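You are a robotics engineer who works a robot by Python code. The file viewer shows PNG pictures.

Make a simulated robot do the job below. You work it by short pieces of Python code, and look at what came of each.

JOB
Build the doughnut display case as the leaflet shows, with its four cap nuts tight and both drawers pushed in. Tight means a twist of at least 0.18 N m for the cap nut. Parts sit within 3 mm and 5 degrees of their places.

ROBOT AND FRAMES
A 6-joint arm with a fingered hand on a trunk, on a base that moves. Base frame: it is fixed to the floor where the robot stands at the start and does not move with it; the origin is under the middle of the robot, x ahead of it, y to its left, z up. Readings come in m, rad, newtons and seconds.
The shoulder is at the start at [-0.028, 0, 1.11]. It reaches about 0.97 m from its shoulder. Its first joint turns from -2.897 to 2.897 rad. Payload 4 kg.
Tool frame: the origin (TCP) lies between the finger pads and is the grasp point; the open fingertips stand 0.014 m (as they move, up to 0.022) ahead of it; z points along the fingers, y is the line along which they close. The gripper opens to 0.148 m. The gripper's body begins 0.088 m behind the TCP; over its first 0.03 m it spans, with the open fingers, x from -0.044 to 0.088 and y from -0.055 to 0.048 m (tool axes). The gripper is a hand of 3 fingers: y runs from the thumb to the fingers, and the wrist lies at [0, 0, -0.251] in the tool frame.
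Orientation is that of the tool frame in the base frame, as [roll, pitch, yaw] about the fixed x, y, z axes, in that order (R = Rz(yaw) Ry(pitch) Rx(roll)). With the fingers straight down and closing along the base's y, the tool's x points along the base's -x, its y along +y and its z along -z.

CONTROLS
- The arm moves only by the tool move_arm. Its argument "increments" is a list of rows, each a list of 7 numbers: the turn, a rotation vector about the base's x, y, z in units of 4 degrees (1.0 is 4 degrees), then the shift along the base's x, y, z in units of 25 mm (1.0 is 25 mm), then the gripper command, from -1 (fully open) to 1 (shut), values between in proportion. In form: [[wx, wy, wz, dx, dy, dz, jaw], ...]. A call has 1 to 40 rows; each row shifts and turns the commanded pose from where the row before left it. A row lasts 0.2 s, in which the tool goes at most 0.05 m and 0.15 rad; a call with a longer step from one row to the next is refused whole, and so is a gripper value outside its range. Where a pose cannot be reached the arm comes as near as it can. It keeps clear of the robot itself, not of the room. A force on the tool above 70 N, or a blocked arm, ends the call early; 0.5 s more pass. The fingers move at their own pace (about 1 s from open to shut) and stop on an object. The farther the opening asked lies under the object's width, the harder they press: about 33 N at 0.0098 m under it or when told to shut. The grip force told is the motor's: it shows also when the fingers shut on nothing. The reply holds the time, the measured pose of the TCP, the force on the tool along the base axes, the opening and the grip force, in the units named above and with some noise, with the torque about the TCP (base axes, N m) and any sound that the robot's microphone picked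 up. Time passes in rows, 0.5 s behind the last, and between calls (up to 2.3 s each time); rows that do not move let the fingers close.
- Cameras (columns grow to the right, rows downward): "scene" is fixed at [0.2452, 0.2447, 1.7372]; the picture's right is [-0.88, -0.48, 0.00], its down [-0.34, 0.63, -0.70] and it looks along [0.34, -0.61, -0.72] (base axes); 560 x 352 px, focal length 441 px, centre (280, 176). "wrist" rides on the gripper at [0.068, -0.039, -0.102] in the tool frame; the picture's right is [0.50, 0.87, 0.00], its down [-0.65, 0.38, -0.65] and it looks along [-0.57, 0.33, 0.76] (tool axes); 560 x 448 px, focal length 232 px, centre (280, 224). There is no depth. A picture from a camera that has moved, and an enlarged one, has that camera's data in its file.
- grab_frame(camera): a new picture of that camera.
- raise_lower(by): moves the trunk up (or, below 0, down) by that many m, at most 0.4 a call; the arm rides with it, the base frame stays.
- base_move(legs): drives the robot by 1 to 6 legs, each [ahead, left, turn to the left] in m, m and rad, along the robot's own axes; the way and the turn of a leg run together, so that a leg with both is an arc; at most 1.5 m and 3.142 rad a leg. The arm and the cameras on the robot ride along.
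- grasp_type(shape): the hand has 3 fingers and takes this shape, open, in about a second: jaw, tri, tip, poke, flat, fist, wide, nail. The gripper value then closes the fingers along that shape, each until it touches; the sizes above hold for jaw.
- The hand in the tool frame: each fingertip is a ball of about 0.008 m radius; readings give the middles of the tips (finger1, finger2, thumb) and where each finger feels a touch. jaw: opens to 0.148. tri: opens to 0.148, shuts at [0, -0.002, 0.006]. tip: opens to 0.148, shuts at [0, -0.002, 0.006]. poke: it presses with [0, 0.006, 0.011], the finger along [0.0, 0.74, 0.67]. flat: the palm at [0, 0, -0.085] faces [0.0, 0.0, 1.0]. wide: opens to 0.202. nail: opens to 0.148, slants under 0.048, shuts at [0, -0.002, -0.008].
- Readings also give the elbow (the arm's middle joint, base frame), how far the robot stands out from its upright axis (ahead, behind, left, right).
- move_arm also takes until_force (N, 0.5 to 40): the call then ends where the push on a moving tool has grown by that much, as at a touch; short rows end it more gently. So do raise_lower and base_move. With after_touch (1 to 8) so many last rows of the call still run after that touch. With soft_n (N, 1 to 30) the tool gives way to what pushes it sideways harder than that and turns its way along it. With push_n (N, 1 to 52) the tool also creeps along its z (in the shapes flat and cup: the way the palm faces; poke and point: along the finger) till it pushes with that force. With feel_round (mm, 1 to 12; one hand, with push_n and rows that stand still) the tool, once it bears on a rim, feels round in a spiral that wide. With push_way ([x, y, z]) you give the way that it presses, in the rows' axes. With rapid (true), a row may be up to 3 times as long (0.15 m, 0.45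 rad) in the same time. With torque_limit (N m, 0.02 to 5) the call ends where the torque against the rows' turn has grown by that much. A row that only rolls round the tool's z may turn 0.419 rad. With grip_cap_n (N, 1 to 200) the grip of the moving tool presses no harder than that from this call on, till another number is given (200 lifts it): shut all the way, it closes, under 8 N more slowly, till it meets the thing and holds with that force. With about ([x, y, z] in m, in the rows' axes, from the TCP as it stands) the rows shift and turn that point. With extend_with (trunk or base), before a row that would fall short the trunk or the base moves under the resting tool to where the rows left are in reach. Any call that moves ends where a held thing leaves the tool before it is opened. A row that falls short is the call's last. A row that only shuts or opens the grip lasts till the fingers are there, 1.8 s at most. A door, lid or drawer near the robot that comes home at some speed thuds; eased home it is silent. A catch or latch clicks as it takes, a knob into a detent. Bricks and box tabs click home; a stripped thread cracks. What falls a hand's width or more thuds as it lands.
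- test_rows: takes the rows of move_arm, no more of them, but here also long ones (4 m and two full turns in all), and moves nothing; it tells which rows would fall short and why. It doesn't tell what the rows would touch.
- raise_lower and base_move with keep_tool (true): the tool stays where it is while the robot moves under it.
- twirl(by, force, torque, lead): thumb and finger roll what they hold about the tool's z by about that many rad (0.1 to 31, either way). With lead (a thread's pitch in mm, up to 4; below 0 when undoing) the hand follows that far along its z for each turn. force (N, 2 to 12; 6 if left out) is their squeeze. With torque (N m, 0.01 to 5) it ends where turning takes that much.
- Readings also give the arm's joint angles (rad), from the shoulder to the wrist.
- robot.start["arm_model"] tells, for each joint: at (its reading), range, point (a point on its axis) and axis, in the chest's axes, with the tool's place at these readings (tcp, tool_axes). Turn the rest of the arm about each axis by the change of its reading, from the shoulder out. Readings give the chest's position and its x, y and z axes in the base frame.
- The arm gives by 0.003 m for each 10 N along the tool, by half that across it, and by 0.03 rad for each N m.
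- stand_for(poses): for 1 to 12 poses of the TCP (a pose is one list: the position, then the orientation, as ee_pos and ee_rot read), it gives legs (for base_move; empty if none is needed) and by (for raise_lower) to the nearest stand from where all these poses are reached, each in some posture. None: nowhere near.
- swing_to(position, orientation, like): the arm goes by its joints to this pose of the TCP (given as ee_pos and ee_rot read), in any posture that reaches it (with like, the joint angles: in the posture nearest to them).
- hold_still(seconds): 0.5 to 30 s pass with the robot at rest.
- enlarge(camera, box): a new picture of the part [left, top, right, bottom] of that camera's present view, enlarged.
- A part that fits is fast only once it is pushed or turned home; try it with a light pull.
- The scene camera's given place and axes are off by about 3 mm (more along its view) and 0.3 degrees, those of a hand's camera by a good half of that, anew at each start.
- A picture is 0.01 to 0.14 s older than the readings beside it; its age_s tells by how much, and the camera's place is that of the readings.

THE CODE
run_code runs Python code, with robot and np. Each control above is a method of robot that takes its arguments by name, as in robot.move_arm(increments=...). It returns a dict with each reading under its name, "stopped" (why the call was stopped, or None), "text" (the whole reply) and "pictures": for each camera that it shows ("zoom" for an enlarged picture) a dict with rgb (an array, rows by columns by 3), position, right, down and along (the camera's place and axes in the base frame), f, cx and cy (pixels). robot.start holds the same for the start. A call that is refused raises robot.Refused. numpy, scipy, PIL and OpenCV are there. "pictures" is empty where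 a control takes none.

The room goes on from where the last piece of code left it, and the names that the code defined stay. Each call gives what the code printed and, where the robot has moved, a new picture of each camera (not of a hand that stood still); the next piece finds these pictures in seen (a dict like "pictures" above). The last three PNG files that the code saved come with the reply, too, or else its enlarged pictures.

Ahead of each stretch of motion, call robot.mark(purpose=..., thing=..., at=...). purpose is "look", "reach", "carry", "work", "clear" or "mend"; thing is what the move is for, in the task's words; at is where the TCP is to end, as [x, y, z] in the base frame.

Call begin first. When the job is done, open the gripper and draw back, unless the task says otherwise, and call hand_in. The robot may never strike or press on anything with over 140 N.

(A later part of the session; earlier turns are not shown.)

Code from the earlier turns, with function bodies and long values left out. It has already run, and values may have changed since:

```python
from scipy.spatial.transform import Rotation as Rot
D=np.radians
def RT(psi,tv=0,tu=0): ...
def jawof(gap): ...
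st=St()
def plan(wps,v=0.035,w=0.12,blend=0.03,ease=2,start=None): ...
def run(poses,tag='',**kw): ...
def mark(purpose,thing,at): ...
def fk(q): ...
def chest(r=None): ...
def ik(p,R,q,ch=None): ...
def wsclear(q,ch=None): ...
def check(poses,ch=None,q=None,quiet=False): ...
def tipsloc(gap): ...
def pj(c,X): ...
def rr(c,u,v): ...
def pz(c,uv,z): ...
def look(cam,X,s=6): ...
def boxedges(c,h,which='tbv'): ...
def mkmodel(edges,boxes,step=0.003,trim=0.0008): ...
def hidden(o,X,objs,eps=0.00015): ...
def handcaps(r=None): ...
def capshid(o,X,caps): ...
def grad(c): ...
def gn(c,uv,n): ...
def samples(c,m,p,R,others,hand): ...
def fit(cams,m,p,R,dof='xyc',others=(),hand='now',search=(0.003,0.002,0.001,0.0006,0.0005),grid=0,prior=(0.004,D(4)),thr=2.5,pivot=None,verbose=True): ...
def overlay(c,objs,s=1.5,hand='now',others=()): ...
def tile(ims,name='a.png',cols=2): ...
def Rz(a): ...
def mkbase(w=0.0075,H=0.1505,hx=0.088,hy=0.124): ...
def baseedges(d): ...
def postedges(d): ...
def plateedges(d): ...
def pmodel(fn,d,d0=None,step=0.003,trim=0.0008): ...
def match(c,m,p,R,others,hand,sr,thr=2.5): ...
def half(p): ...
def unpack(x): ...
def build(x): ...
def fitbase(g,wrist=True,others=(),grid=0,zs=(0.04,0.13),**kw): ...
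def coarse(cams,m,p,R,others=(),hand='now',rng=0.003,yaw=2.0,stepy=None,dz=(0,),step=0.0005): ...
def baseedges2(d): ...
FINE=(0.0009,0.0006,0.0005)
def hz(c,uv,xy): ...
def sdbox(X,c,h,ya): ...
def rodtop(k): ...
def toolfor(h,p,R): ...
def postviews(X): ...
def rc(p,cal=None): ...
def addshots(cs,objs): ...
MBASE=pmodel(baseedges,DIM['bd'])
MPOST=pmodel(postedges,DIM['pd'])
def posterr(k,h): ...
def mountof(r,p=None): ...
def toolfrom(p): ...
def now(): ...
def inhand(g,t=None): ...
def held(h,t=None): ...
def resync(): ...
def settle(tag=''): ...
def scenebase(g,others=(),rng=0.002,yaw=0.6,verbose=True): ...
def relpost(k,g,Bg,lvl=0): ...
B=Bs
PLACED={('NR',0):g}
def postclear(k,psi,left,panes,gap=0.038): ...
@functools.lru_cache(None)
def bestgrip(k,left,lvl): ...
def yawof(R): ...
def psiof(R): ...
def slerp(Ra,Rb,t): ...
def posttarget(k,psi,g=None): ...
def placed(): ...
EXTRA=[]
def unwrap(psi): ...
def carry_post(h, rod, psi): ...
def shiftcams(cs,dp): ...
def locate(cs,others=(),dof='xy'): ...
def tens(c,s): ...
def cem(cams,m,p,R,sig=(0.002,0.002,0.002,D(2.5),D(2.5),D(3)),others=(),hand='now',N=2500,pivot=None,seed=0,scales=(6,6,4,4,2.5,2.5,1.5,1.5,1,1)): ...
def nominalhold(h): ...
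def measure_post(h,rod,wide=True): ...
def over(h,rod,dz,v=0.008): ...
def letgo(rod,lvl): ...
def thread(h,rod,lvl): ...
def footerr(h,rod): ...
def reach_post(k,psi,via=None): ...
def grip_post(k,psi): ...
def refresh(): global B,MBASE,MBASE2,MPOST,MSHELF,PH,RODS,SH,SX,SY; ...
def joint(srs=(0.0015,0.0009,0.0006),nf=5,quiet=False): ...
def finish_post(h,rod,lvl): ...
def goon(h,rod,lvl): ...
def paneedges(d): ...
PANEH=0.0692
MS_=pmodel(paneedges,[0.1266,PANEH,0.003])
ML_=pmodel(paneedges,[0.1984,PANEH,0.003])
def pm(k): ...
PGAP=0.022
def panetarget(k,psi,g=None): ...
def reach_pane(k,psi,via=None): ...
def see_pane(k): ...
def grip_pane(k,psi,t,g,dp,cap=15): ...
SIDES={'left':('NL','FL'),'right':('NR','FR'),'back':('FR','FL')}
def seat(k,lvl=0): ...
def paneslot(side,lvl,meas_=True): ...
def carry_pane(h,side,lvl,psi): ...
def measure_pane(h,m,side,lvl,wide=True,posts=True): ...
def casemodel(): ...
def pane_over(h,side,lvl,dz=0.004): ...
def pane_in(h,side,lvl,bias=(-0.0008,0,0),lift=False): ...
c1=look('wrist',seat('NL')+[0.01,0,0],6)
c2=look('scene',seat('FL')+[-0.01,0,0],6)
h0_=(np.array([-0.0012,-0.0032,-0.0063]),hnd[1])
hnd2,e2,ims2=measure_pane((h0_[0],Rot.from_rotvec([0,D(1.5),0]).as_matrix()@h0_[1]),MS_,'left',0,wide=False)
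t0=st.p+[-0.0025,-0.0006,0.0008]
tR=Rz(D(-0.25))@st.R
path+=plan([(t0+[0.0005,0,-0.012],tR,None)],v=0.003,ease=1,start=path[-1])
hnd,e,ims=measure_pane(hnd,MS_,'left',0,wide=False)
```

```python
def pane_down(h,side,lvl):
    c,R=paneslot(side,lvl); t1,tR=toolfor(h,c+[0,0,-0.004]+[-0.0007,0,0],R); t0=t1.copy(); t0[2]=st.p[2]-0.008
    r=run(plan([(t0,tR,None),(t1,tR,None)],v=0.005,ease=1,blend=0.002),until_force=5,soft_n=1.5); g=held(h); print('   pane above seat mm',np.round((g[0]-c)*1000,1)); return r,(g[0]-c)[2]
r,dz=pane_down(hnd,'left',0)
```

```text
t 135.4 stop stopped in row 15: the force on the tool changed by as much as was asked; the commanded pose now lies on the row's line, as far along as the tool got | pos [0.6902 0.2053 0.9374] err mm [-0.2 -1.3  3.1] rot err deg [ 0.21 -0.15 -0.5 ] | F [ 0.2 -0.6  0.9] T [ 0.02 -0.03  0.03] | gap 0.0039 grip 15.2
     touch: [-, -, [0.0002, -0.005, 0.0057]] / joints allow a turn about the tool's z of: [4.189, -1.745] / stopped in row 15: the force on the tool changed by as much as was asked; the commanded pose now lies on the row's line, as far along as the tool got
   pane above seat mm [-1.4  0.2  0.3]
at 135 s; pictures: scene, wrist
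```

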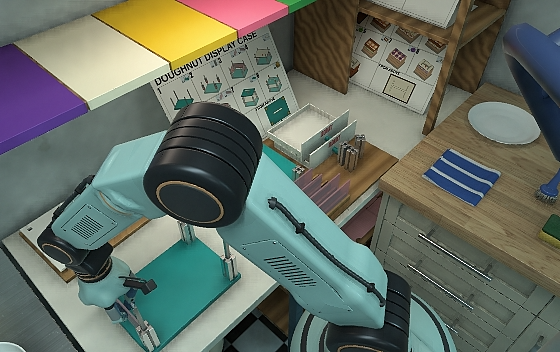

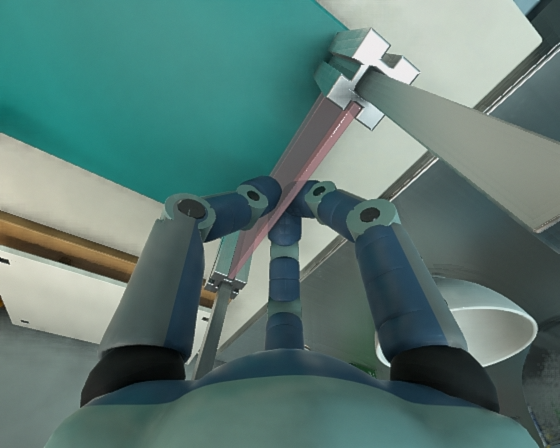

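```python
def release_pane(m,side,lvl):
    mark('clear','pane',st.p); r=run([(st.p,st.R,jawof(PGAP))]); EXTRA.append((m,*paneslot(side,lvl)))
def carry_pane(h,side,lvl,psi):
    c,R=paneslot(side,lvl,False)
    best=min((0,2),key=lambda n:Rot.from_matrix(toolfor((h[0],h[1]@Rz(n*np.pi/2)),c,R)[1]@RT(psi).T).magnitude()); h=(h[0],h[1]@Rz(best*np.pi/2))
    inw=B[0]-c; inw[2]=0; inw/=np.linalg.norm(inw)
    tp,tR=toolfor(h,c+[0,0,PANEH+0.022]+inw*(0.010 if lvl==0 else 0.002),R); p0=unwrap(psiof(st.R)); mix=lambda t:RT(p0+(psi-p0)*t)
    top=1.13; wps=[(st.p+[0,0,0.085],None,None),(np.array([st.p[0]+0.0,st.p[1]+0.02,top]),mix(0.15),None),(np.array([*(tp+inw*0.006)[:2],top]),tR,None),(tp,tR,None)]
    path=plan(wps,v=0.04,w=0.14,blend=[0.03,0.04,0.012]); w,cl,q=check(path); assert w<0.002 and cl>0.003
    mark('carry','pane',tp-[0,0,0.09]); r=run(path); return h
release_pane(MS_,'left',0)
t,g,dp,ims=reach_pane('S4r',0)
assert np.linalg.norm(dp)<0.004
hnd,ims2=grip_pane('S4r',0,t,g,dp)
hnd=carry_pane(hnd,'right',0,-90)
hnd,e,ims=measure_pane(hnd,MS_,'right',0); tile(ims)
```

```text
t 136.6 stop None | pos [0.6901 0.2054 0.937 ] err mm [-0.   0.1 -0.4] rot err deg [-0.    0.11 -0.  ] | F [-0.8 -0.4  0.9] T [-0.03 -0.01 -0.01] | gap 0.023 grip 0.1
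     mean force: [0.15, -0.41, 0.99] / joints allow a turn about the tool's z of: [4.189, -1.745]
rows 21 ik err 0.0 wall shelf clear 0.083 q end [ 2.32  0.43  0.    2.1   0.16  0.72 -0.95] margin [0.54 1.55 0.   0.44 2.69 0.9  1.85]
 t 141.1 stop None | pos [ 0.5807 -0.3168  0.9656] err mm [-1.1  0.5  2.1] rot err deg [-0.   -0.03  0.19] | F [ 0.1  0.4 -0.3] T [0.03 0.01 0.03] | gap 0.0234 grip 0.1
     joints allow a turn about the tool's z of: [3.84, -1.92]
fit p [ 0.5805 -0.3184  0.9395] rot [ 0.    0.   -0.18] moved [ 0.3 -0.1  0. ] | n [(55, 94), (91, 129)] med mm 0.124 inl 0.72
   map - seen mm [-2.3  1.1  0. ]
 t 142.8 stop None | pos [ 0.5847 -0.3182  0.9349] err mm [ 2.9 -0.9 -0.6] rot err deg [0.   0.03 0.19] | F [-0.3 -0.5  0.6] T [ 0.03 -0.01  0.04] | gap 0.0234 grip 0.1
     joints allow a turn about the tool's z of: [3.84, -1.92]
 t 144.1 stop None | pos [ 0.5848 -0.3183  0.9349] err mm [ 3.  -1.  -0.6] rot err deg [-0.   -0.03  0.19] | F [-0.2  0.9  0.2] T [ 0.01  0.   -0.01] | gap 0.0022 grip 15.2
     mean force: [0.19, 0.0, 0.0] / touch: [[0.003, 0.0005, 0.0067], [-0.003, 0.0012, 0.0055], [0.0007, -0.0055, 0.006]] / joints allow a turn about the tool's z of: [3.84, -1.92]
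[[0.0062, 0.0045, 0.0061], [-0.006, 0.0035, 0.0057], [-0.0005, -0.0107, 0.0063]]
fit p [ 0.5803 -0.3183  0.9397] rot [-0.04  0.38 -0.29] moved [0.3 0.  0. ] | n [(61, 90), (110, 124)] med mm 0.09 inl 0.82
   in hand [-0.0006 -0.0031 -0.0055]
rows 19 ik err 0.0 wall shelf clear 0.039 q end [1.51 0.19 0.   2.06 0.18 0.9  1.42] margin [0.53 1.5  0.   0.45 2.68 0.83 1.55]
 t 148.4 stop None | pos [ 0.7025 -0.0061  1.0307] err mm [ 4.6 -1.2  1.5] rot err deg [ 0.08 -0.16 -0.11] | F [ 0.2 -0.  -0.5] T [ 0.04  0.02 -0.03] | gap 0.0017 grip 14.7
     touch: [[0.0025, -0.0009, 0.005], [-0.0033, 0.0003, 0.005], [0.0008, -0.0058, 0.0066]] / joints allow a turn about the tool's z of: [1.571, -4.363]
   wrist place error mm [-1.06 -0.19 -1.28]
fit p [ 0.6249 -0.0125  0.9438] rot [0.  0.  1.3] moved [-0.2  0.2  0. ] | n [(24, 26), (22, 26), (223, 231), (23, 26)] med mm 0.131 inl 0.84
fit p [ 0.7694 -0.0095  0.9438] rot [0.   0.   0.32] moved [-0.2  0.   0. ] | n [(184, 214), (178, 186), (182, 186), (188, 214)] med mm 0.13 inl 0.86
fit p [0.7006 0.0003 1.0355] rot [ -1.2   -0.67 -87.85] moved [0.2 0.3 0.6] | n [(102, 103), (114, 114), (139, 143), (137, 143)] med mm 0.167 inl 0.65
   in hand [-0.0005 -0.0043 -0.0062] foot corners - groove mm (across, along, up) [[-8.7, 3.35, 23.29], [-10.69, 3.33, 22.49]] tilt [-0.35 -1.19  0.9 ]
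at 148 s; pictures: scene, wrist, a.png
```

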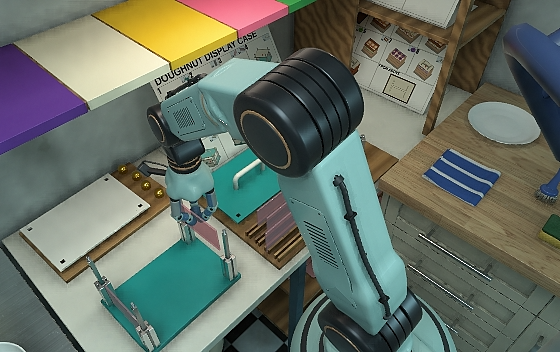

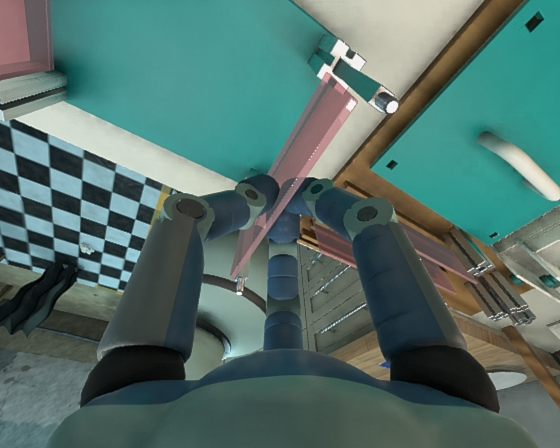

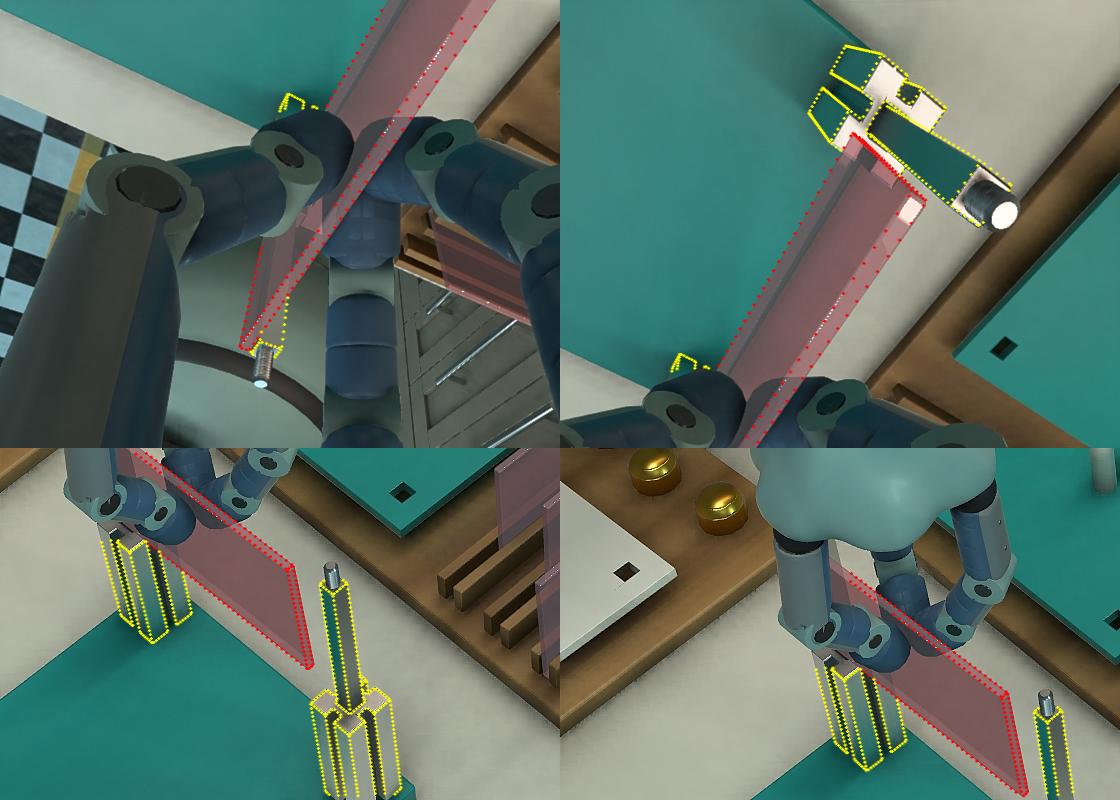

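```python
def Rx(a): return Rot.from_euler('x',a).as_matrix()
def panepose(h,m,side,lvl,up,along,drop,across=0.0):
    """tool pose with the pane's foot middle `up` over the posts' tops; the +y end lower than the middle by `drop`"""
    c,R=paneslot(side,lvl); L=np.abs(m['pts'][:,1]).max(); Rp=R@Rx(-drop/L)
    return toolfor(h,c+R@[across,along,up]+Rp@[0,0,PANEH],Rp)
def pane_over(h,m,side,lvl,drop=0.003):
    a=panepose(h,m,side,lvl,0.017,-0.0015,drop); b=panepose(h,m,side,lvl,0.006,-0.0015,drop)
    a[0][2]=min(a[0][2],st.p[2]-0.002)
    return run(plan([(*a,None),(*b,None)],v=0.005,w=0.03,ease=1,blend=0.002),until_force=3)
r=pane_over(hnd,MS_,'right',0)
g=held(hnd); cs=[look('wrist',g[0]+g[1]@[0,s*0.047,-0.04],2.3) for s in (-1,1)]+[look('scene',g[0]+g[1]@[0,s*0.05,-0.05],5) for s in (-1,1)]
hnd,e,ims=measure_pane(hnd,MS_,'right',0,wide=False); tile([ims[1],ims[2]])
shiftcams(cs,st.p-now()[0]); g=held(hnd,(st.p,st.R))
for L,H,t_ in [(0.1266,0.0692,0.003),(0.1266,0.0686,0.003),(0.1266,0.0686,0.0026),(0.1260,0.0686,0.0026),(0.1272,0.0692,0.0026),(0.1260,0.068,0.0026)]:
    print(L,H,t_,end=' '); fit(cs,pmodel(paneedges,[L,H,t_]),*g,dof='xyzabc',search=FINE)
```

```text
t 149.9 stop None | pos [ 0.6999 -0.0175  1.0124] err mm [ 0.7 -2.4  0.1] rot err deg [-0.26 -0.13  0.44] | F [ 0.7  0.2 -1.3] T [ 0.03 -0.02  0.01] | gap 0.0015 grip 15.0
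     touch: [[0.0022, 0.0, 0.006], [-0.0024, 0.0004, 0.0059], [-0.0004, -0.0056, 0.0063]] / joints allow a turn about the tool's z of: [1.571, -4.363]
   wrist place error mm [-0.4   0.02 -0.24]
fit p [ 0.6248 -0.0124  0.9438] rot [0.   0.   1.37] moved [-0.1  0.1  0. ] | n [(25, 32), (27, 32), (238, 251), (7, 7), (29, 32)] med mm 0.13 inl 0.85
fit p [ 0.7692 -0.0094  0.9438] rot [0.   0.   0.45] moved [-0.2  0.1  0. ] | n [(156, 193), (165, 170), (166, 170), (170, 216)] med mm 0.129 inl 0.83
fit p [ 0.6985 -0.012   1.019 ] rot [ -1.97   1.7  -88.3 ] moved [-0.1  0.3  1.2] | n [(95, 105), (103, 112), (108, 110), (110, 112)] med mm 0.11 inl 0.72
   in hand [-0.0006 -0.0046 -0.0074] foot corners - groove mm (across, along, up) [[1.89, -1.32, 9.03], [0.92, -1.43, 3.84]] tilt [-2.35 -0.14  0.44]
0.1266 0.0692 0.003 fit p [ 0.6985 -0.012   1.0191] rot [ -1.96   1.69 -88.31] moved [-0.   0.   0.1] | n [(96, 105), (99, 112), (120, 145), (122, 147)] med mm 0.116 inl 0.71
0.1266 0.0686 0.003 fit p [ 0.6984 -0.0122  1.0186] rot [ -1.8    1.86 -88.34] moved [-0.1 -0.2 -0.4] | n [(92, 104), (98, 110), (122, 143), (124, 145)] med mm 0.101 inl 0.7
0.1266 0.0686 0.0026 fit p [ 0.6987 -0.0124  1.0188] rot [ -1.67   2.33 -88.4 ] moved [ 0.2 -0.4 -0.2] | n [(72, 104), (99, 111), (94, 145), (97, 147)] med mm 0.073 inl 0.83
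0.126 0.0686 0.0026 fit p [ 0.6989 -0.0125  1.0186] rot [ -1.57   2.25 -88.36] moved [ 0.4 -0.4 -0.4] | n [(71, 104), (98, 111), (97, 145), (97, 147)] med mm 0.074 inl 0.81
0.1272 0.0692 0.0026 fit p [ 0.6985 -0.0122  1.0193] rot [ -1.93   2.24 -88.44] moved [ 0.  -0.1  0.3] | n [(73, 105), (102, 112), (93, 146), (94, 147)] med mm 0.085 inl 0.86
0.126 0.068 0.0026 fit p [ 0.6989 -0.0126  1.0182] rot [ -1.41   2.41 -88.36] moved [ 0.4 -0.6 -0.8] | n [(67, 104), (95, 111), (97, 145), (98, 147)] med mm 0.077 inl 0.83
at 150 s; pictures: scene, wrist, a.png
```

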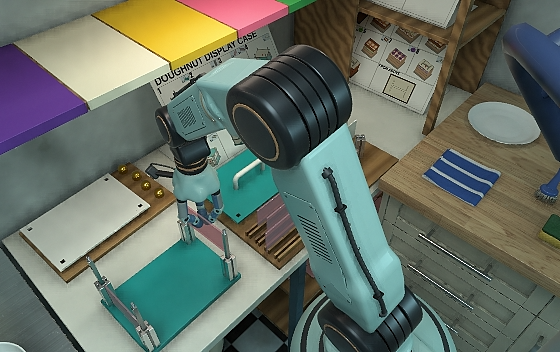

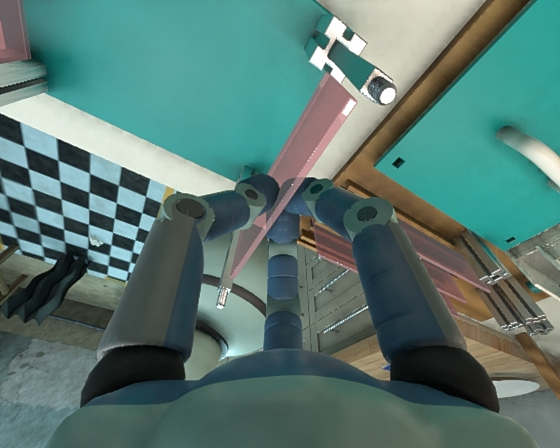

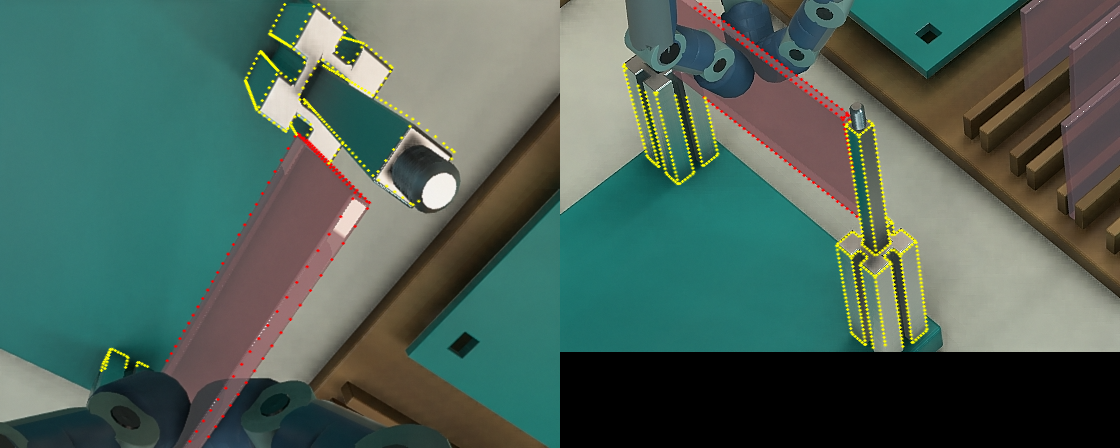

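```python
def pane_enter(h,m,side,lvl,across=0.0,drop=0.003):
    W=[panepose(h,m,side,lvl,0.0055,-0.0015,drop,across),panepose(h,m,side,lvl,0.001,-0.0012,drop,across),panepose(h,m,side,lvl,-0.002,0.0,drop,across),panepose(h,m,side,lvl,-0.007,0.0,drop*0.5,across),panepose(h,m,side,lvl,-0.013,-0.0003,0,across)]
    W[0][0][2]=min(W[0][0][2],st.p[2])
    path=plan([(*W[0],None)],v=0.002,ease=0); path+=plan([(*w_,None) for w_ in W[1:]],v=0.0025,w=0.02,ease=0,blend=0.0005,start=path[-1])
    return run(path,until_force=4)
r=pane_enter(hnd,MS_,'right',0,across=-0.0003)
hnd,e,ims=measure_pane(hnd,MS_,'right',0,wide=False); tile([ims[1],ims[2]])
```

```text
t 151.9 stop stopped in row 7: the force on the tool changed by as much as was asked; the commanded pose now lies on the row's line, as far along as the tool got | pos [ 0.7018 -0.0155  1.0025] err mm [ 4.5 -0.5 10.3] rot err deg [0.11 1.75 0.07] | F [ 2.7 -1.   1.6] T [-0.04 -0.03 -0.05] | gap 0.0018 grip 14.5
     touch: [[0.0043, -0.0013, 0.0065], [-0.0035, 0.0001, 0.0064], [0.0001, -0.0073, 0.0068]] / joints allow a turn about the tool's z of: [1.571, -4.363] / stopped in row 7: the force on the tool changed by as much as was asked; the commanded pose now lies on the row's line, as far along as the tool got
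   wrist place error mm [-1.26  0.41 -0.81]
fit p [ 0.6247 -0.0124  0.9438] rot [0.  0.  1.2] moved [-0.1 -0.   0. ] | n [(19, 21), (2, 2), (255, 265), (27, 27), (20, 21)] med mm 0.156 inl 0.77
fit p [ 0.7689 -0.0093  0.9438] rot [0.   0.   0.28] moved [-0.3  0.2  0. ] | n [(160, 213), (132, 137), (131, 137), (157, 213)] med mm 0.129 inl 0.79
fit p [ 0.6994 -0.0087  1.0098] rot [ -3.02   1.98 -89.04] moved [0.6 0.6 0.1] | n [(84, 103), (97, 109), (141, 143), (140, 143)] med mm 0.101 inl 0.75
   in hand [-0.0001 -0.0052 -0.0075] foot corners - groove mm (across, along, up) [[-1.7, -1.08, 0.79], [-0.74, -1.28, -6.28]] tilt [-3.2  -0.63 -0.42]
at 152 s; pictures: scene, wrist, a.png
```

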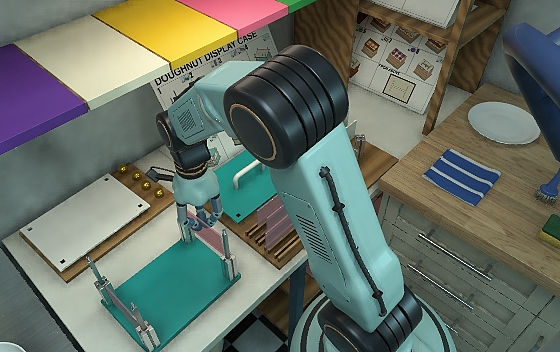

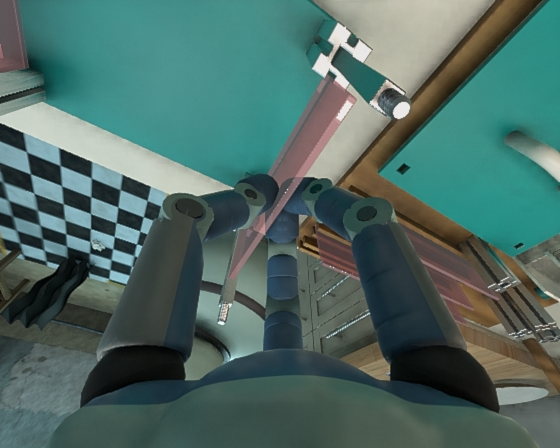

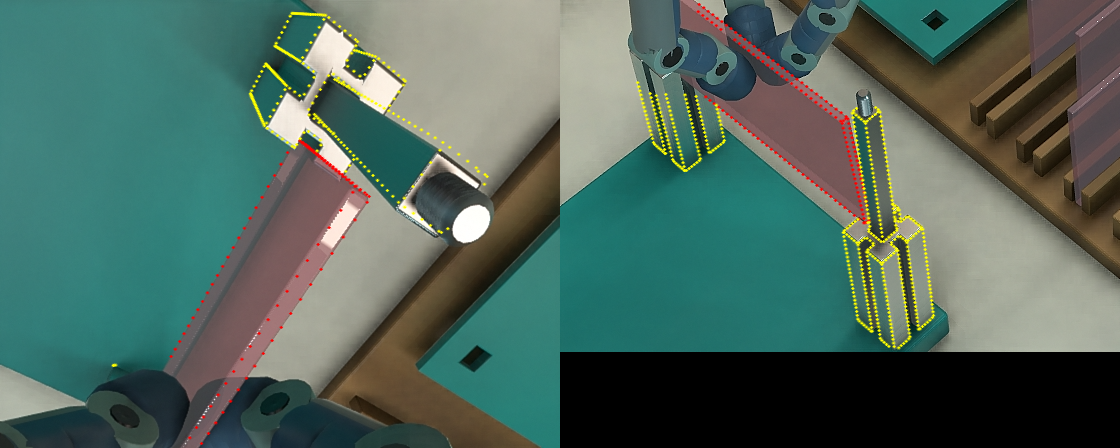

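```python
c,R=paneslot('right',0)
t0=st.p+R@[0.0013,0.0012,0.0008]; tR=Rz(D(0.25))@st.R
path=plan([(t0,tR,None)],v=0.001,ease=0)
t1,tR1=panepose(hnd,MS_,'right',0,-0.014,0,0.001,-0.0002)
path+=plan([(t0+[0,0,-0.004],tR,None),(t1,tR1,None)],v=0.002,w=0.02,ease=0,blend=0.0005,start=path[-1])
r=run(path,until_force=6)
hnd,e,ims=measure_pane(hnd,MS_,'right',0,wide=False); tile([ims[1],ims[2]])
```

```text
t 153.6 stop stopped in row 6: the force on the tool changed by as much as was asked; the commanded pose now lies on the row's line, as far along as the tool got | pos [ 0.7019 -0.0156  1.    ] err mm [ 3.9 -0.1  9. ] rot err deg [-0.58  2.09 -0.25] | F [-0.2  1.  -0.5] T [ 0.01 -0.04  0.02] | gap 0.0018 grip 15.1
     touch: [[0.0041, -0.001, 0.0074], [-0.0037, -0.0005, 0.0053], [-0.0008, -0.0066, 0.0062]] / joints allow a turn about the tool's z of: [1.571, -4.363] / stopped in row 6: the force on the tool changed by as much as was asked; the commanded pose now lies on the row's line, as far along as the tool got
   wrist place error mm [-2.17 -0.59 -1.15]
fit p [ 0.6247 -0.0125  0.9438] rot [0.   0.   0.87] moved [ 0.  -0.1  0. ] | n [(29, 30), (255, 267), (34, 34), (28, 30)] med mm 0.159 inl 0.77
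fit p [ 0.7685 -0.0091  0.9438] rot [0.   0.   0.28] moved [-0.3  0.1  0. ] | n [(155, 213), (114, 132), (121, 132), (161, 213)] med mm 0.14 inl 0.79
fit p [ 0.6998 -0.0106  1.0067] rot [ -1.63   1.99 -88.74] moved [-0.3  0.   0.4] | n [(89, 104), (98, 108), (130, 133), (131, 134)] med mm 0.107 inl 0.75
   in hand [-0.0003 -0.0052 -0.0078] foot corners - groove mm (across, along, up) [[-0.61, 0.44, -3.39], [-0.12, 0.33, -8.49]] tilt [-2.31  0.26 -0.23]
at 154 s; pictures: scene, wrist, a.png
```

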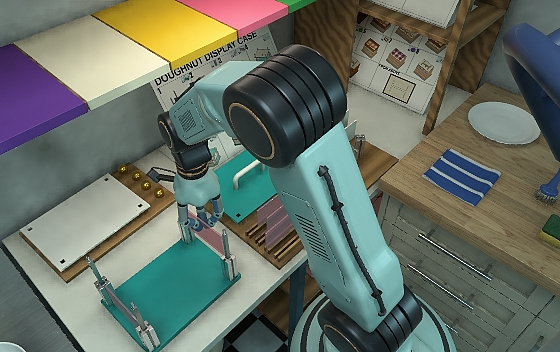

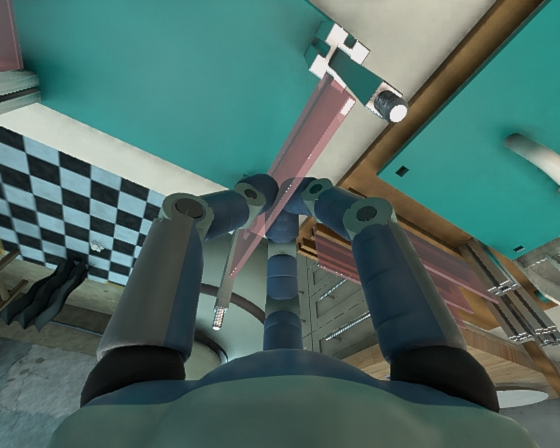

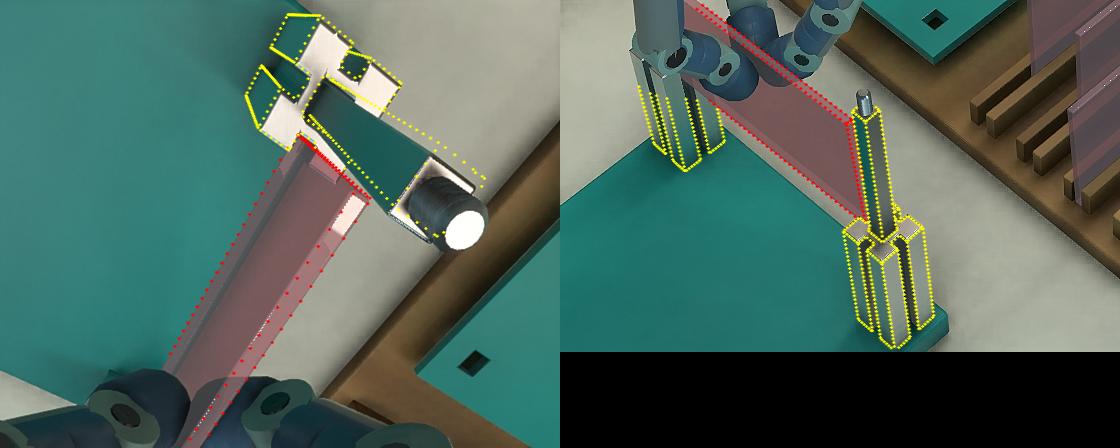

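```python
r,dz=pane_down(hnd,'right',0)
def locate6(cs,mm=None,extra=()):
    cw=[c for c in cs if c['kind']=='wrist']; mm=mm or casemodel(); o=cw[0]['o'].copy(); pv=B[1].T@(o-B[0])
    gb=cem(cw,mm,*B,sig=(0.0013,0.0013,0.001,D(0.12),D(0.12),D(0.12)),N=1500,pivot=pv,others=extra)
    gb=fit(cw,mm,*gb,dof='xyzabc',search=FINE,verbose=False,prior=(0.001,D(0.05)),pivot=pv,others=extra)
    dR=B[1]@gb[1].T; T=lambda X:dR@(X-gb[0])+B[0]
    for c in cw: c['o']=T(c['o']); c['R']=dR@c['R']
    print('   wrist place error mm',np.round((T(o)-o)*1000,2),np.round(np.degrees(Rot.from_matrix(dR).as_rotvec()),2))
    return lambda t:(T(t[0]),dR@t[1])
cs=[look('wrist',seat(k)+[0,0,0.0],3) for k in ('FR','NR','FL')]
Tf=locate6(cs); tile([overlay(c,[(casemodel(),*B)],1.0) for c in cs],cols=3)
```

```text
t 157.1 stop stopped in row 15: the force on the tool changed by as much as was asked; the commanded pose now lies on the row's line, as far along as the tool got | pos [ 0.6989 -0.0174  0.938 ] err mm [ 2.5 -1.6  6.5] rot err deg [-0.12 -0.37  0.23] | F [0.8 0.4 0.9] T [ 0.01  0.   -0.03] | gap 0.001 grip 15.3
     touch: [-, -, [0.0009, -0.0054, 0.0062]] / joints allow a turn about the tool's z of: [1.571, -4.189] / stopped in row 15: the force on the tool changed by as much as was asked; the commanded pose now lies on the row's line, as far along as the tool got
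   pane above seat mm [ 0.2 -0.1  2.4]
   wrist place error mm [-0.38  1.28 -0.97] [0.11 0.14 0.35]
at 157 s; pictures: scene, wrist, a.png
```

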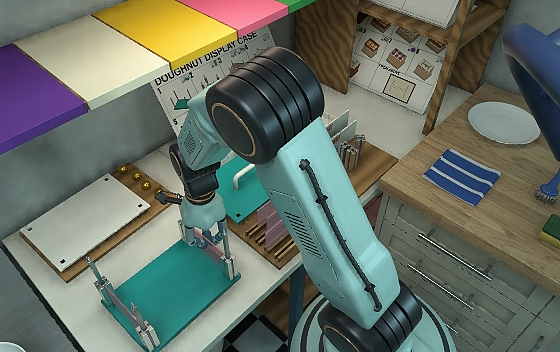

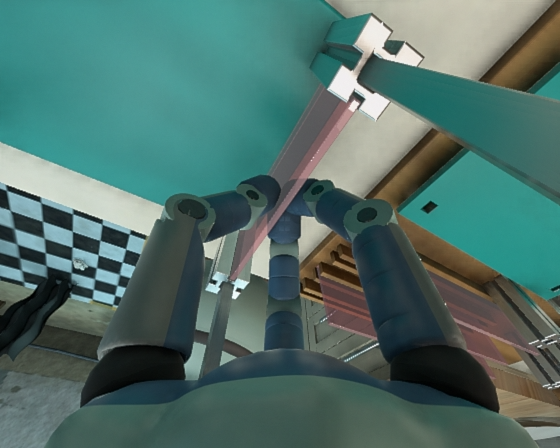

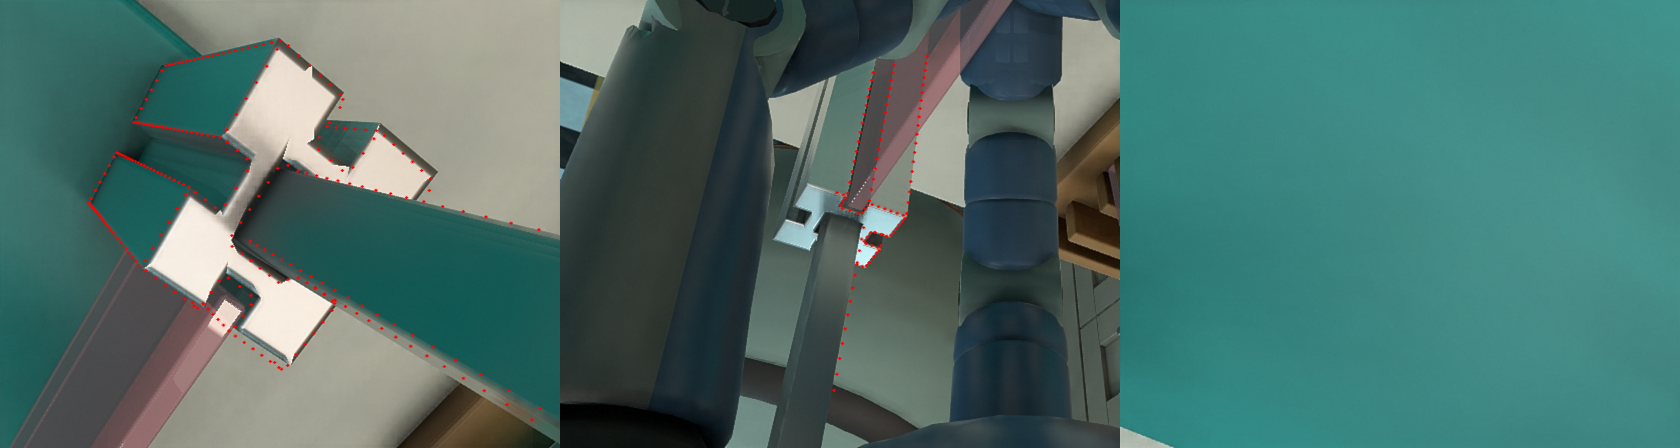

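```python
def measure_pane(h,m,side,lvl,wide=True,posts=True):
    t=now(); g=held(h,t); L=np.abs(m['pts'][:,1]).max(); a,b=SIDES[side]
    cs=[look('wrist',g[0]+g[1]@[0,s*L*0.75,-0.04],2.3) for s in (-1,1)]+[look('scene',g[0]+g[1]@[0,s*L*0.8,-0.05],5) for s in (-1,1)]
    cs+=[look('wrist',seat(k,lvl)+[0,0,-0.02],4) for k in (a,b)]
    mm=casemodel(); Tf=locate6(cs,mm); t=Tf(t); g=held(h,t)
    if posts:
        for k in (a,b):
            g0=PLACED[(k,lvl)]; g1=fit(cs,MPOST,np.r_[g0[0][:2],seat(k,lvl)[2]],g0[1],dof='xyc',search=FINE,others=[(MBASE,*B)],prior=(0.0003,D(0.6)),verbose=False)
            o=B[1].T@(g1[0]-seat(k,lvl)); print('   post',k,'offset mm',np.round(o[:2]*1000,2),'yaw',round(yawof(g1[1]@B[1].T),2))
            PLACED[(k,lvl)]=(seat(k,lvl)+B[1]@np.clip(o,-0.0007,0.0007),g1[1])
    oth=[(MBASE,*B)]+[(MPOST,*x) for x in PLACED.values()]
    if wide: g=cem(cs[:4],m,*g,sig=(0.001,0.001,0.001,D(1.2),D(1.5),D(1.2)),others=oth)
    g=fit(cs[:4],m,*g,dof='xyzabc',search=FINE,others=oth)
    h=inhand(g,t); st.pc,st.Rc=st.p.copy(),st.R.copy(); st.p,st.R=t; c,R=paneslot(side,lvl)
    e=[R.T@(g[0]+g[1]@[0,s*L,-PANEH]-(c+R@[0,s*L,0])) for s in (-1,1)]
    print('   in hand',h[0],'foot corners - groove mm (across, along, up)',np.round(np.array(e)*1000,2).tolist(),'tilt',np.round(np.degrees(Rot.from_matrix(R.T@g[1]).as_rotvec()),2))
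    return h,np.array(e),[overlay(c_,[(m,*g),(mm,*B)],1.0) for c_ in cs[:4]]
def blendcmd(k=0.35):
    """the arm's stop error is partly fresh at each move: trust the measured pose only in part"""
    d=st.pc-st.p; d[2]=0; st.p=st.p+k*d; st.R=slerp(st.R,st.Rc,k)
release_pane(MS_,'right',0)
t,g,dp,ims=reach_pane('L1',-180)
tile(ims); print(dp)
```

```text
t 158.3 stop None | pos [ 0.6988 -0.0174  0.9377] err mm [-0.1 -0.  -0.3] rot err deg [0. 0. 0.] | F [-0.2 -0.7  0.5] T [0.   0.02 0.  ] | gap 0.0216 grip 0.1
     mean force: [-0.12, 0.24, 0.79] / joints allow a turn about the tool's z of: [1.571, -4.189]
rows 19 ik err 0.0 wall shelf clear 0.065 q end [2.07 0.45 0.   2.01 0.19 0.76 2.44] margin [0.79 1.57 0.   0.41 2.59 0.98 0.55]
 t 162.4 stop None | pos [ 0.6725 -0.2458  0.963 ] err mm [ 2.1  1.9 -0.5] rot err deg [0.11 0.21 0.19] | F [-0.6  0.7  0.7] T [-0.    0.01  0.01] | gap 0.0218 grip 0.0
     joints allow a turn about the tool's z of: [0.524, -5.411]
fit p [ 0.6737 -0.2456  0.9395] rot [ 0.    0.   -0.03] moved [-0.3  3.   0. ] | n [(45, 100), (83, 107)] med mm 0.108 inl 0.82
   map - seen mm [ 0.3 -2.   0. ]
[ 0.0003 -0.002   0.    ]
at 162 s; pictures: scene, wrist, a.png
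```

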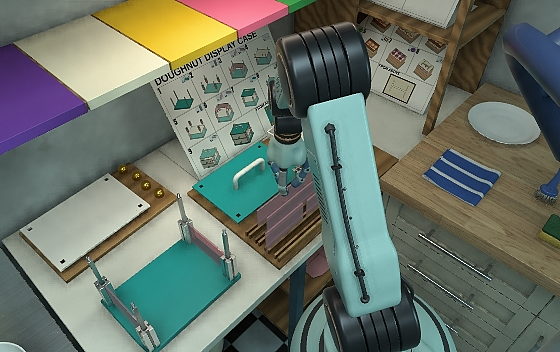

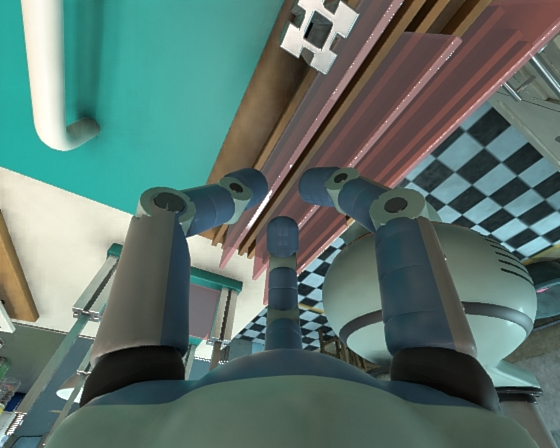

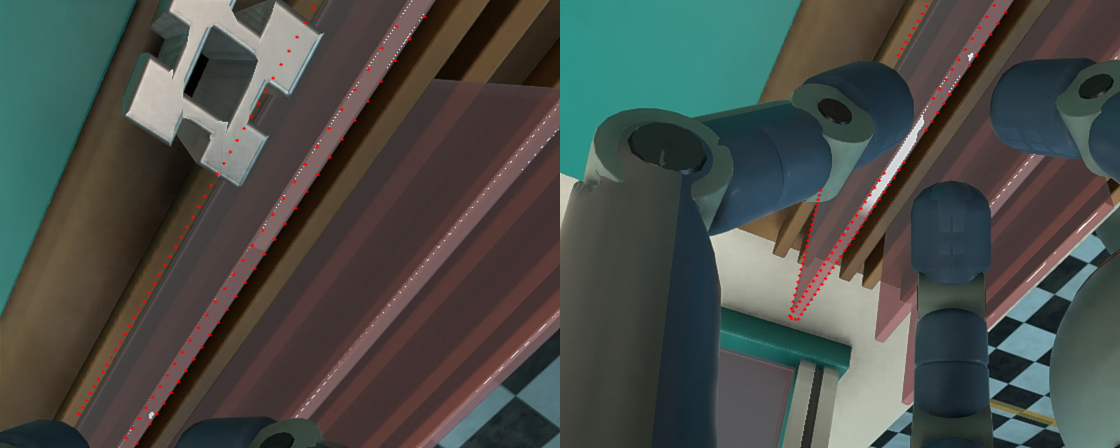

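```python
dp[1]=-0.001
hnd,ims2=grip_pane('L1',-180,t,g,dp,cap=18)
hnd=carry_pane(hnd,'back',0,0)
hnd,e,ims=measure_pane(hnd,ML_,'back',0); tile(ims)
```

```text
t 164.1 stop None | pos [ 0.6687 -0.2481  0.9368] err mm [-1.7 -0.4  1.3] rot err deg [ 0.06  0.21 -0.22] | F [-0.  -0.6  0.5] T [-0.02  0.03 -0.03] | gap 0.0218 grip 0.0
     joints allow a turn about the tool's z of: [0.524, -5.411]
 t 165.4 stop None | pos [ 0.6687 -0.248   0.9368] err mm [-1.8 -0.3  1.3] rot err deg [ 0.06  0.21 -0.22] | F [ 0.3 -0.7  0.4] T [ 0.01 -0.02 -0.04] | gap 0.0047 grip 17.7
     mean force: [0.1, -0.44, 0.47] / touch: [[0.0058, 0.0001, 0.0061], [-0.0038, -0.0013, 0.0054], [-0.0001, -0.0059, 0.0056]] / joints allow a turn about the tool's z of: [0.524, -5.411]
[[0.0089, 0.0049, 0.0049], [-0.0065, 0.0038, 0.006], [-0.0004, -0.0126, 0.0057]]
fit p [ 0.6735 -0.2442  0.9398] rot [ 0.4   0.9  -0.39] moved [-0.2  1.7  0. ] | n [(70, 94), (83, 100)] med mm 0.114 inl 0.8
   in hand [-0.0028 -0.0041 -0.0037]
rows 30 ik err 0.0 wall shelf clear 0.02 q end [1.3  0.34 0.   1.77 0.18 1.01 0.08] margin [0.78 1.58 0.   0.54 2.67 0.75 0.56]
 t 171.9 stop None | pos [0.7595 0.1004 1.0319] err mm [-1.5  0.   1. ] rot err deg [ 0.08  0.15 -0.23] | F [-1.2  0.5 -0.2] T [ 0.02 -0.04  0.01] | gap 0.0044 grip 18.3
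     touch: [-, -, [-0.0004, -0.0055, 0.0053]] / joints allow a turn about the tool's z of: [2.793, -2.967]
   wrist place error mm [ 1.14  0.32 -1.52] [-0.16  0.39 -0.14]
   post FR offset mm [-0.98  0.74] yaw 0.95
   post FL offset mm [-0.17 -0.42] yaw 0.04
fit p [0.755  0.1024 1.0376] rot [-0.21 -0.61  2.04] moved [-0.3  0.2  0.5] | n [(112, 124), (86, 89), (133, 136), (158, 159)] med mm 0.122 inl 0.78
   in hand [ 0.0014 -0.0046 -0.0064] foot corners - groove mm (across, along, up) [[-8.85, 4.59, 25.33], [-12.43, 4.55, 24.54]] tilt [-0.22 -0.61  1.04]
at 172 s; pictures: scene, wrist, a.png
```

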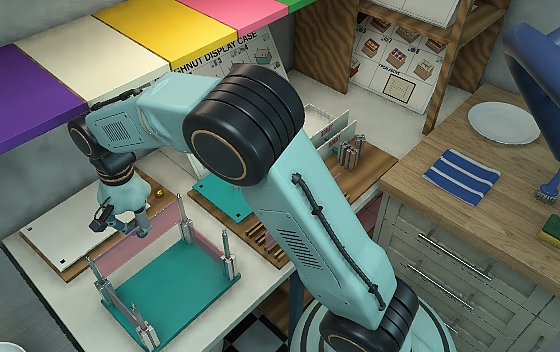

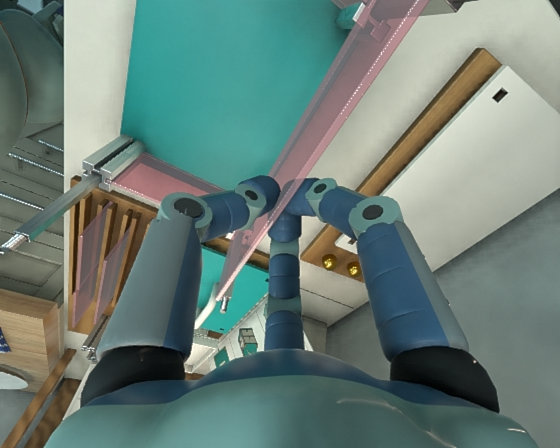

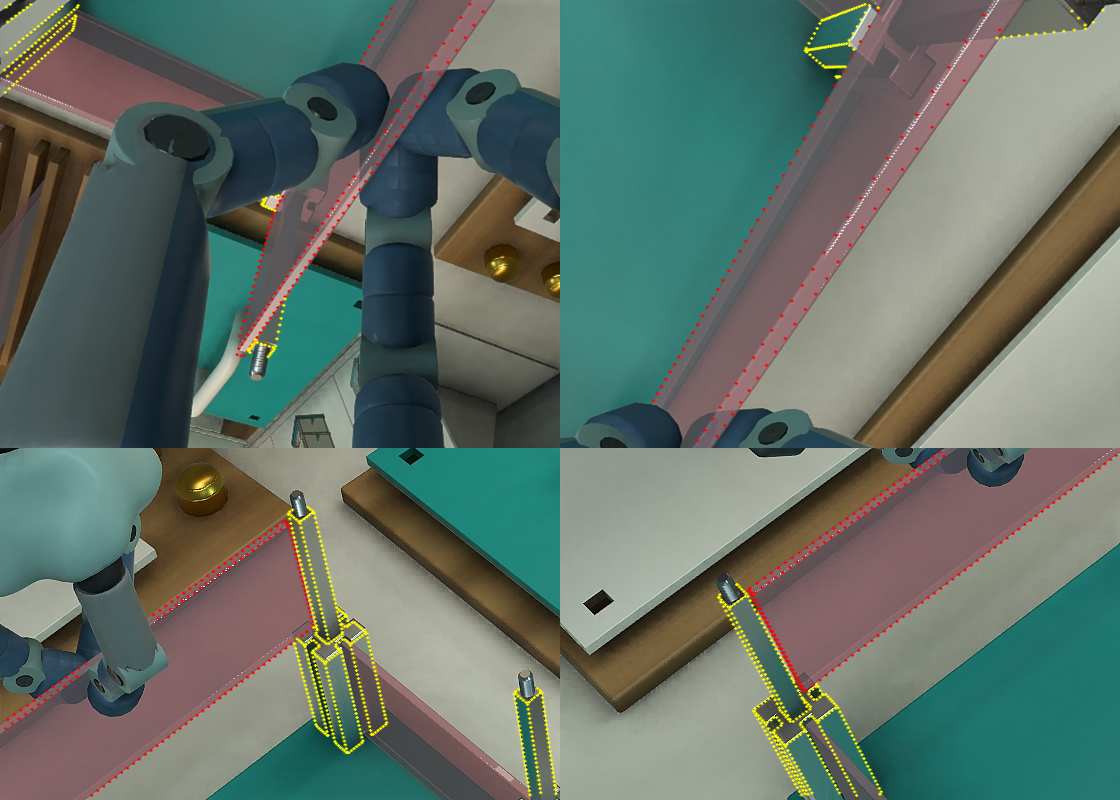

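```python
r=pane_over(hnd,ML_,'back',0)
hnd,e,ims=measure_pane(hnd,ML_,'back',0,wide=False); tile(ims[1:3]+[ims[3]],cols=3)
```

```text
t 173.7 stop None | pos [0.7711 0.0958 1.0115] err mm [ 0.2 -0.9 -0.6] rot err deg [ 0.14 -0.52  0.41] | F [ 0.3 -0.6 -0.8] T [0.01 0.   0.02] | gap 0.0044 grip 18.0
     touch: [-, -, [-0.0003, -0.0064, 0.005]] / joints allow a turn about the tool's z of: [2.793, -3.142]
   wrist place error mm [-0.68  0.68 -1.06] [-0.04  0.29 -0.05]
   post FR offset mm [0.01 0.2 ] yaw 1.21
   post FL offset mm [-0.18 -0.42] yaw 0.03
fit p [0.7669 0.0982 1.0173] rot [-1.66 -0.01  1.31] moved [ 0.4  0.1 -0.2] | n [(116, 122), (89, 89), (139, 140), (155, 160)] med mm 0.138 inl 0.74
   in hand [ 0.0015 -0.0043 -0.0063] foot corners - groove mm (across, along, up) [[0.3, -1.25, 7.51], [-0.05, -1.33, 1.77]] tilt [-1.66  0.01  0.1 ]
at 174 s; pictures: scene, wrist, a.png
```

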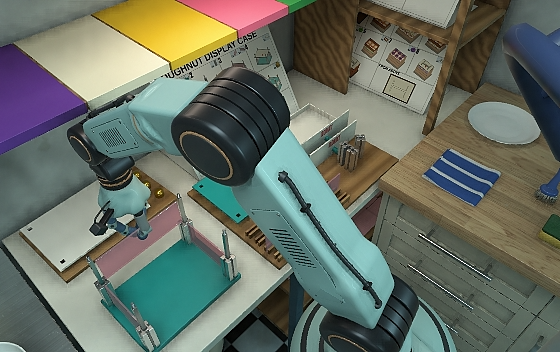

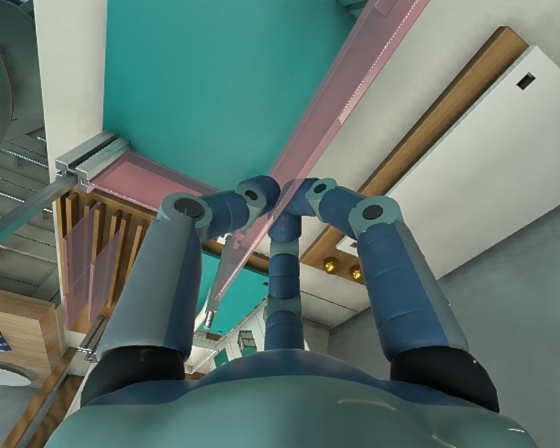

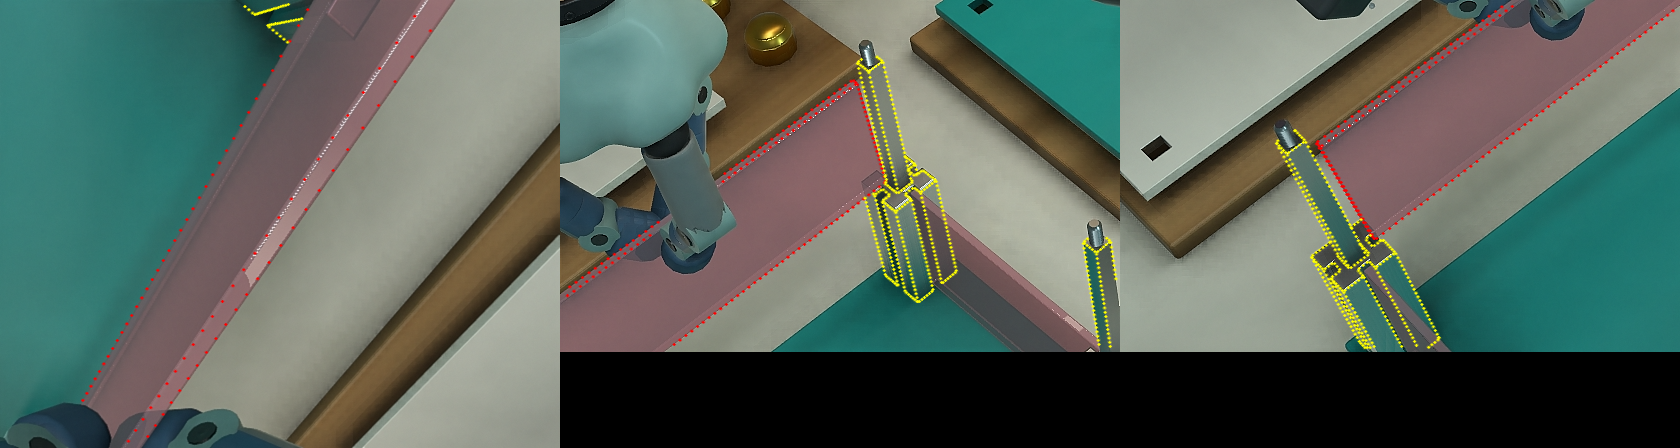

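```python
r=pane_enter(hnd,ML_,'back',0,across=-0.0002)
hnd,e,ims=measure_pane(hnd,ML_,'back',0,wide=False)
if e[:,2].max()<-0.002:
    r,dz=pane_down(hnd,'back',0)
tile(ims[2:])
```

```text
t 175.9 stop None | pos [0.7714 0.0953 0.9958] err mm [ 0.7 -0.5  2.5] rot err deg [ 0.17 -0.19 -0.12] | F [-0.1  0.3 -0.7] T [-0.03  0.   -0.01] | gap 0.0044 grip 18.0
     touch: [-, -, [-0.0002, -0.0045, 0.0051]] / joints allow a turn about the tool's z of: [2.793, -2.967]
   wrist place error mm [-0.28  0.14  0.54] [ 0.02  0.13 -0.02]
   post FR offset mm [0.06 0.14] yaw 0.87
   post FL offset mm [-0.18 -0.4 ] yaw 0.09
fit p [0.7665 0.0982 1.0005] rot [-0.25  0.26  0.99] moved [ 0.3  0.3 -0.1] | n [(84, 106), (76, 89), (121, 136), (130, 150)] med mm 0.072 inl 0.89
   in hand [ 0.0018 -0.004  -0.0061] foot corners - groove mm (across, along, up) [[-1.14, 0.4, -11.68], [-0.29, 0.39, -12.56]] tilt [-0.25  0.27 -0.25]
 t 179.3 stop stopped in row 14: the force on the tool changed by as much as was asked; the commanded pose now lies on the row's line, as far along as the tool got | pos [0.7709 0.0942 0.9388] err mm [ 0.9 -1.6  5.6] rot err deg [-0.16 -0.07  0.09] | F [-0.4  0.7  1.4] T [ 0.01  0.01 -0.03] | gap 0.0045 grip 17.8
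     touch: [-, -, [0.0002, -0.0065, 0.0057]] / joints allow a turn about the tool's z of: [2.967, -2.967] / stopped in row 14: the force on the tool changed by as much as was asked; the commanded pose now lies on the row's line, as far along as the tool got
   pane above seat mm [-0.1  0.2  2.1]
at 179 s; pictures: scene, wrist, a.png
```

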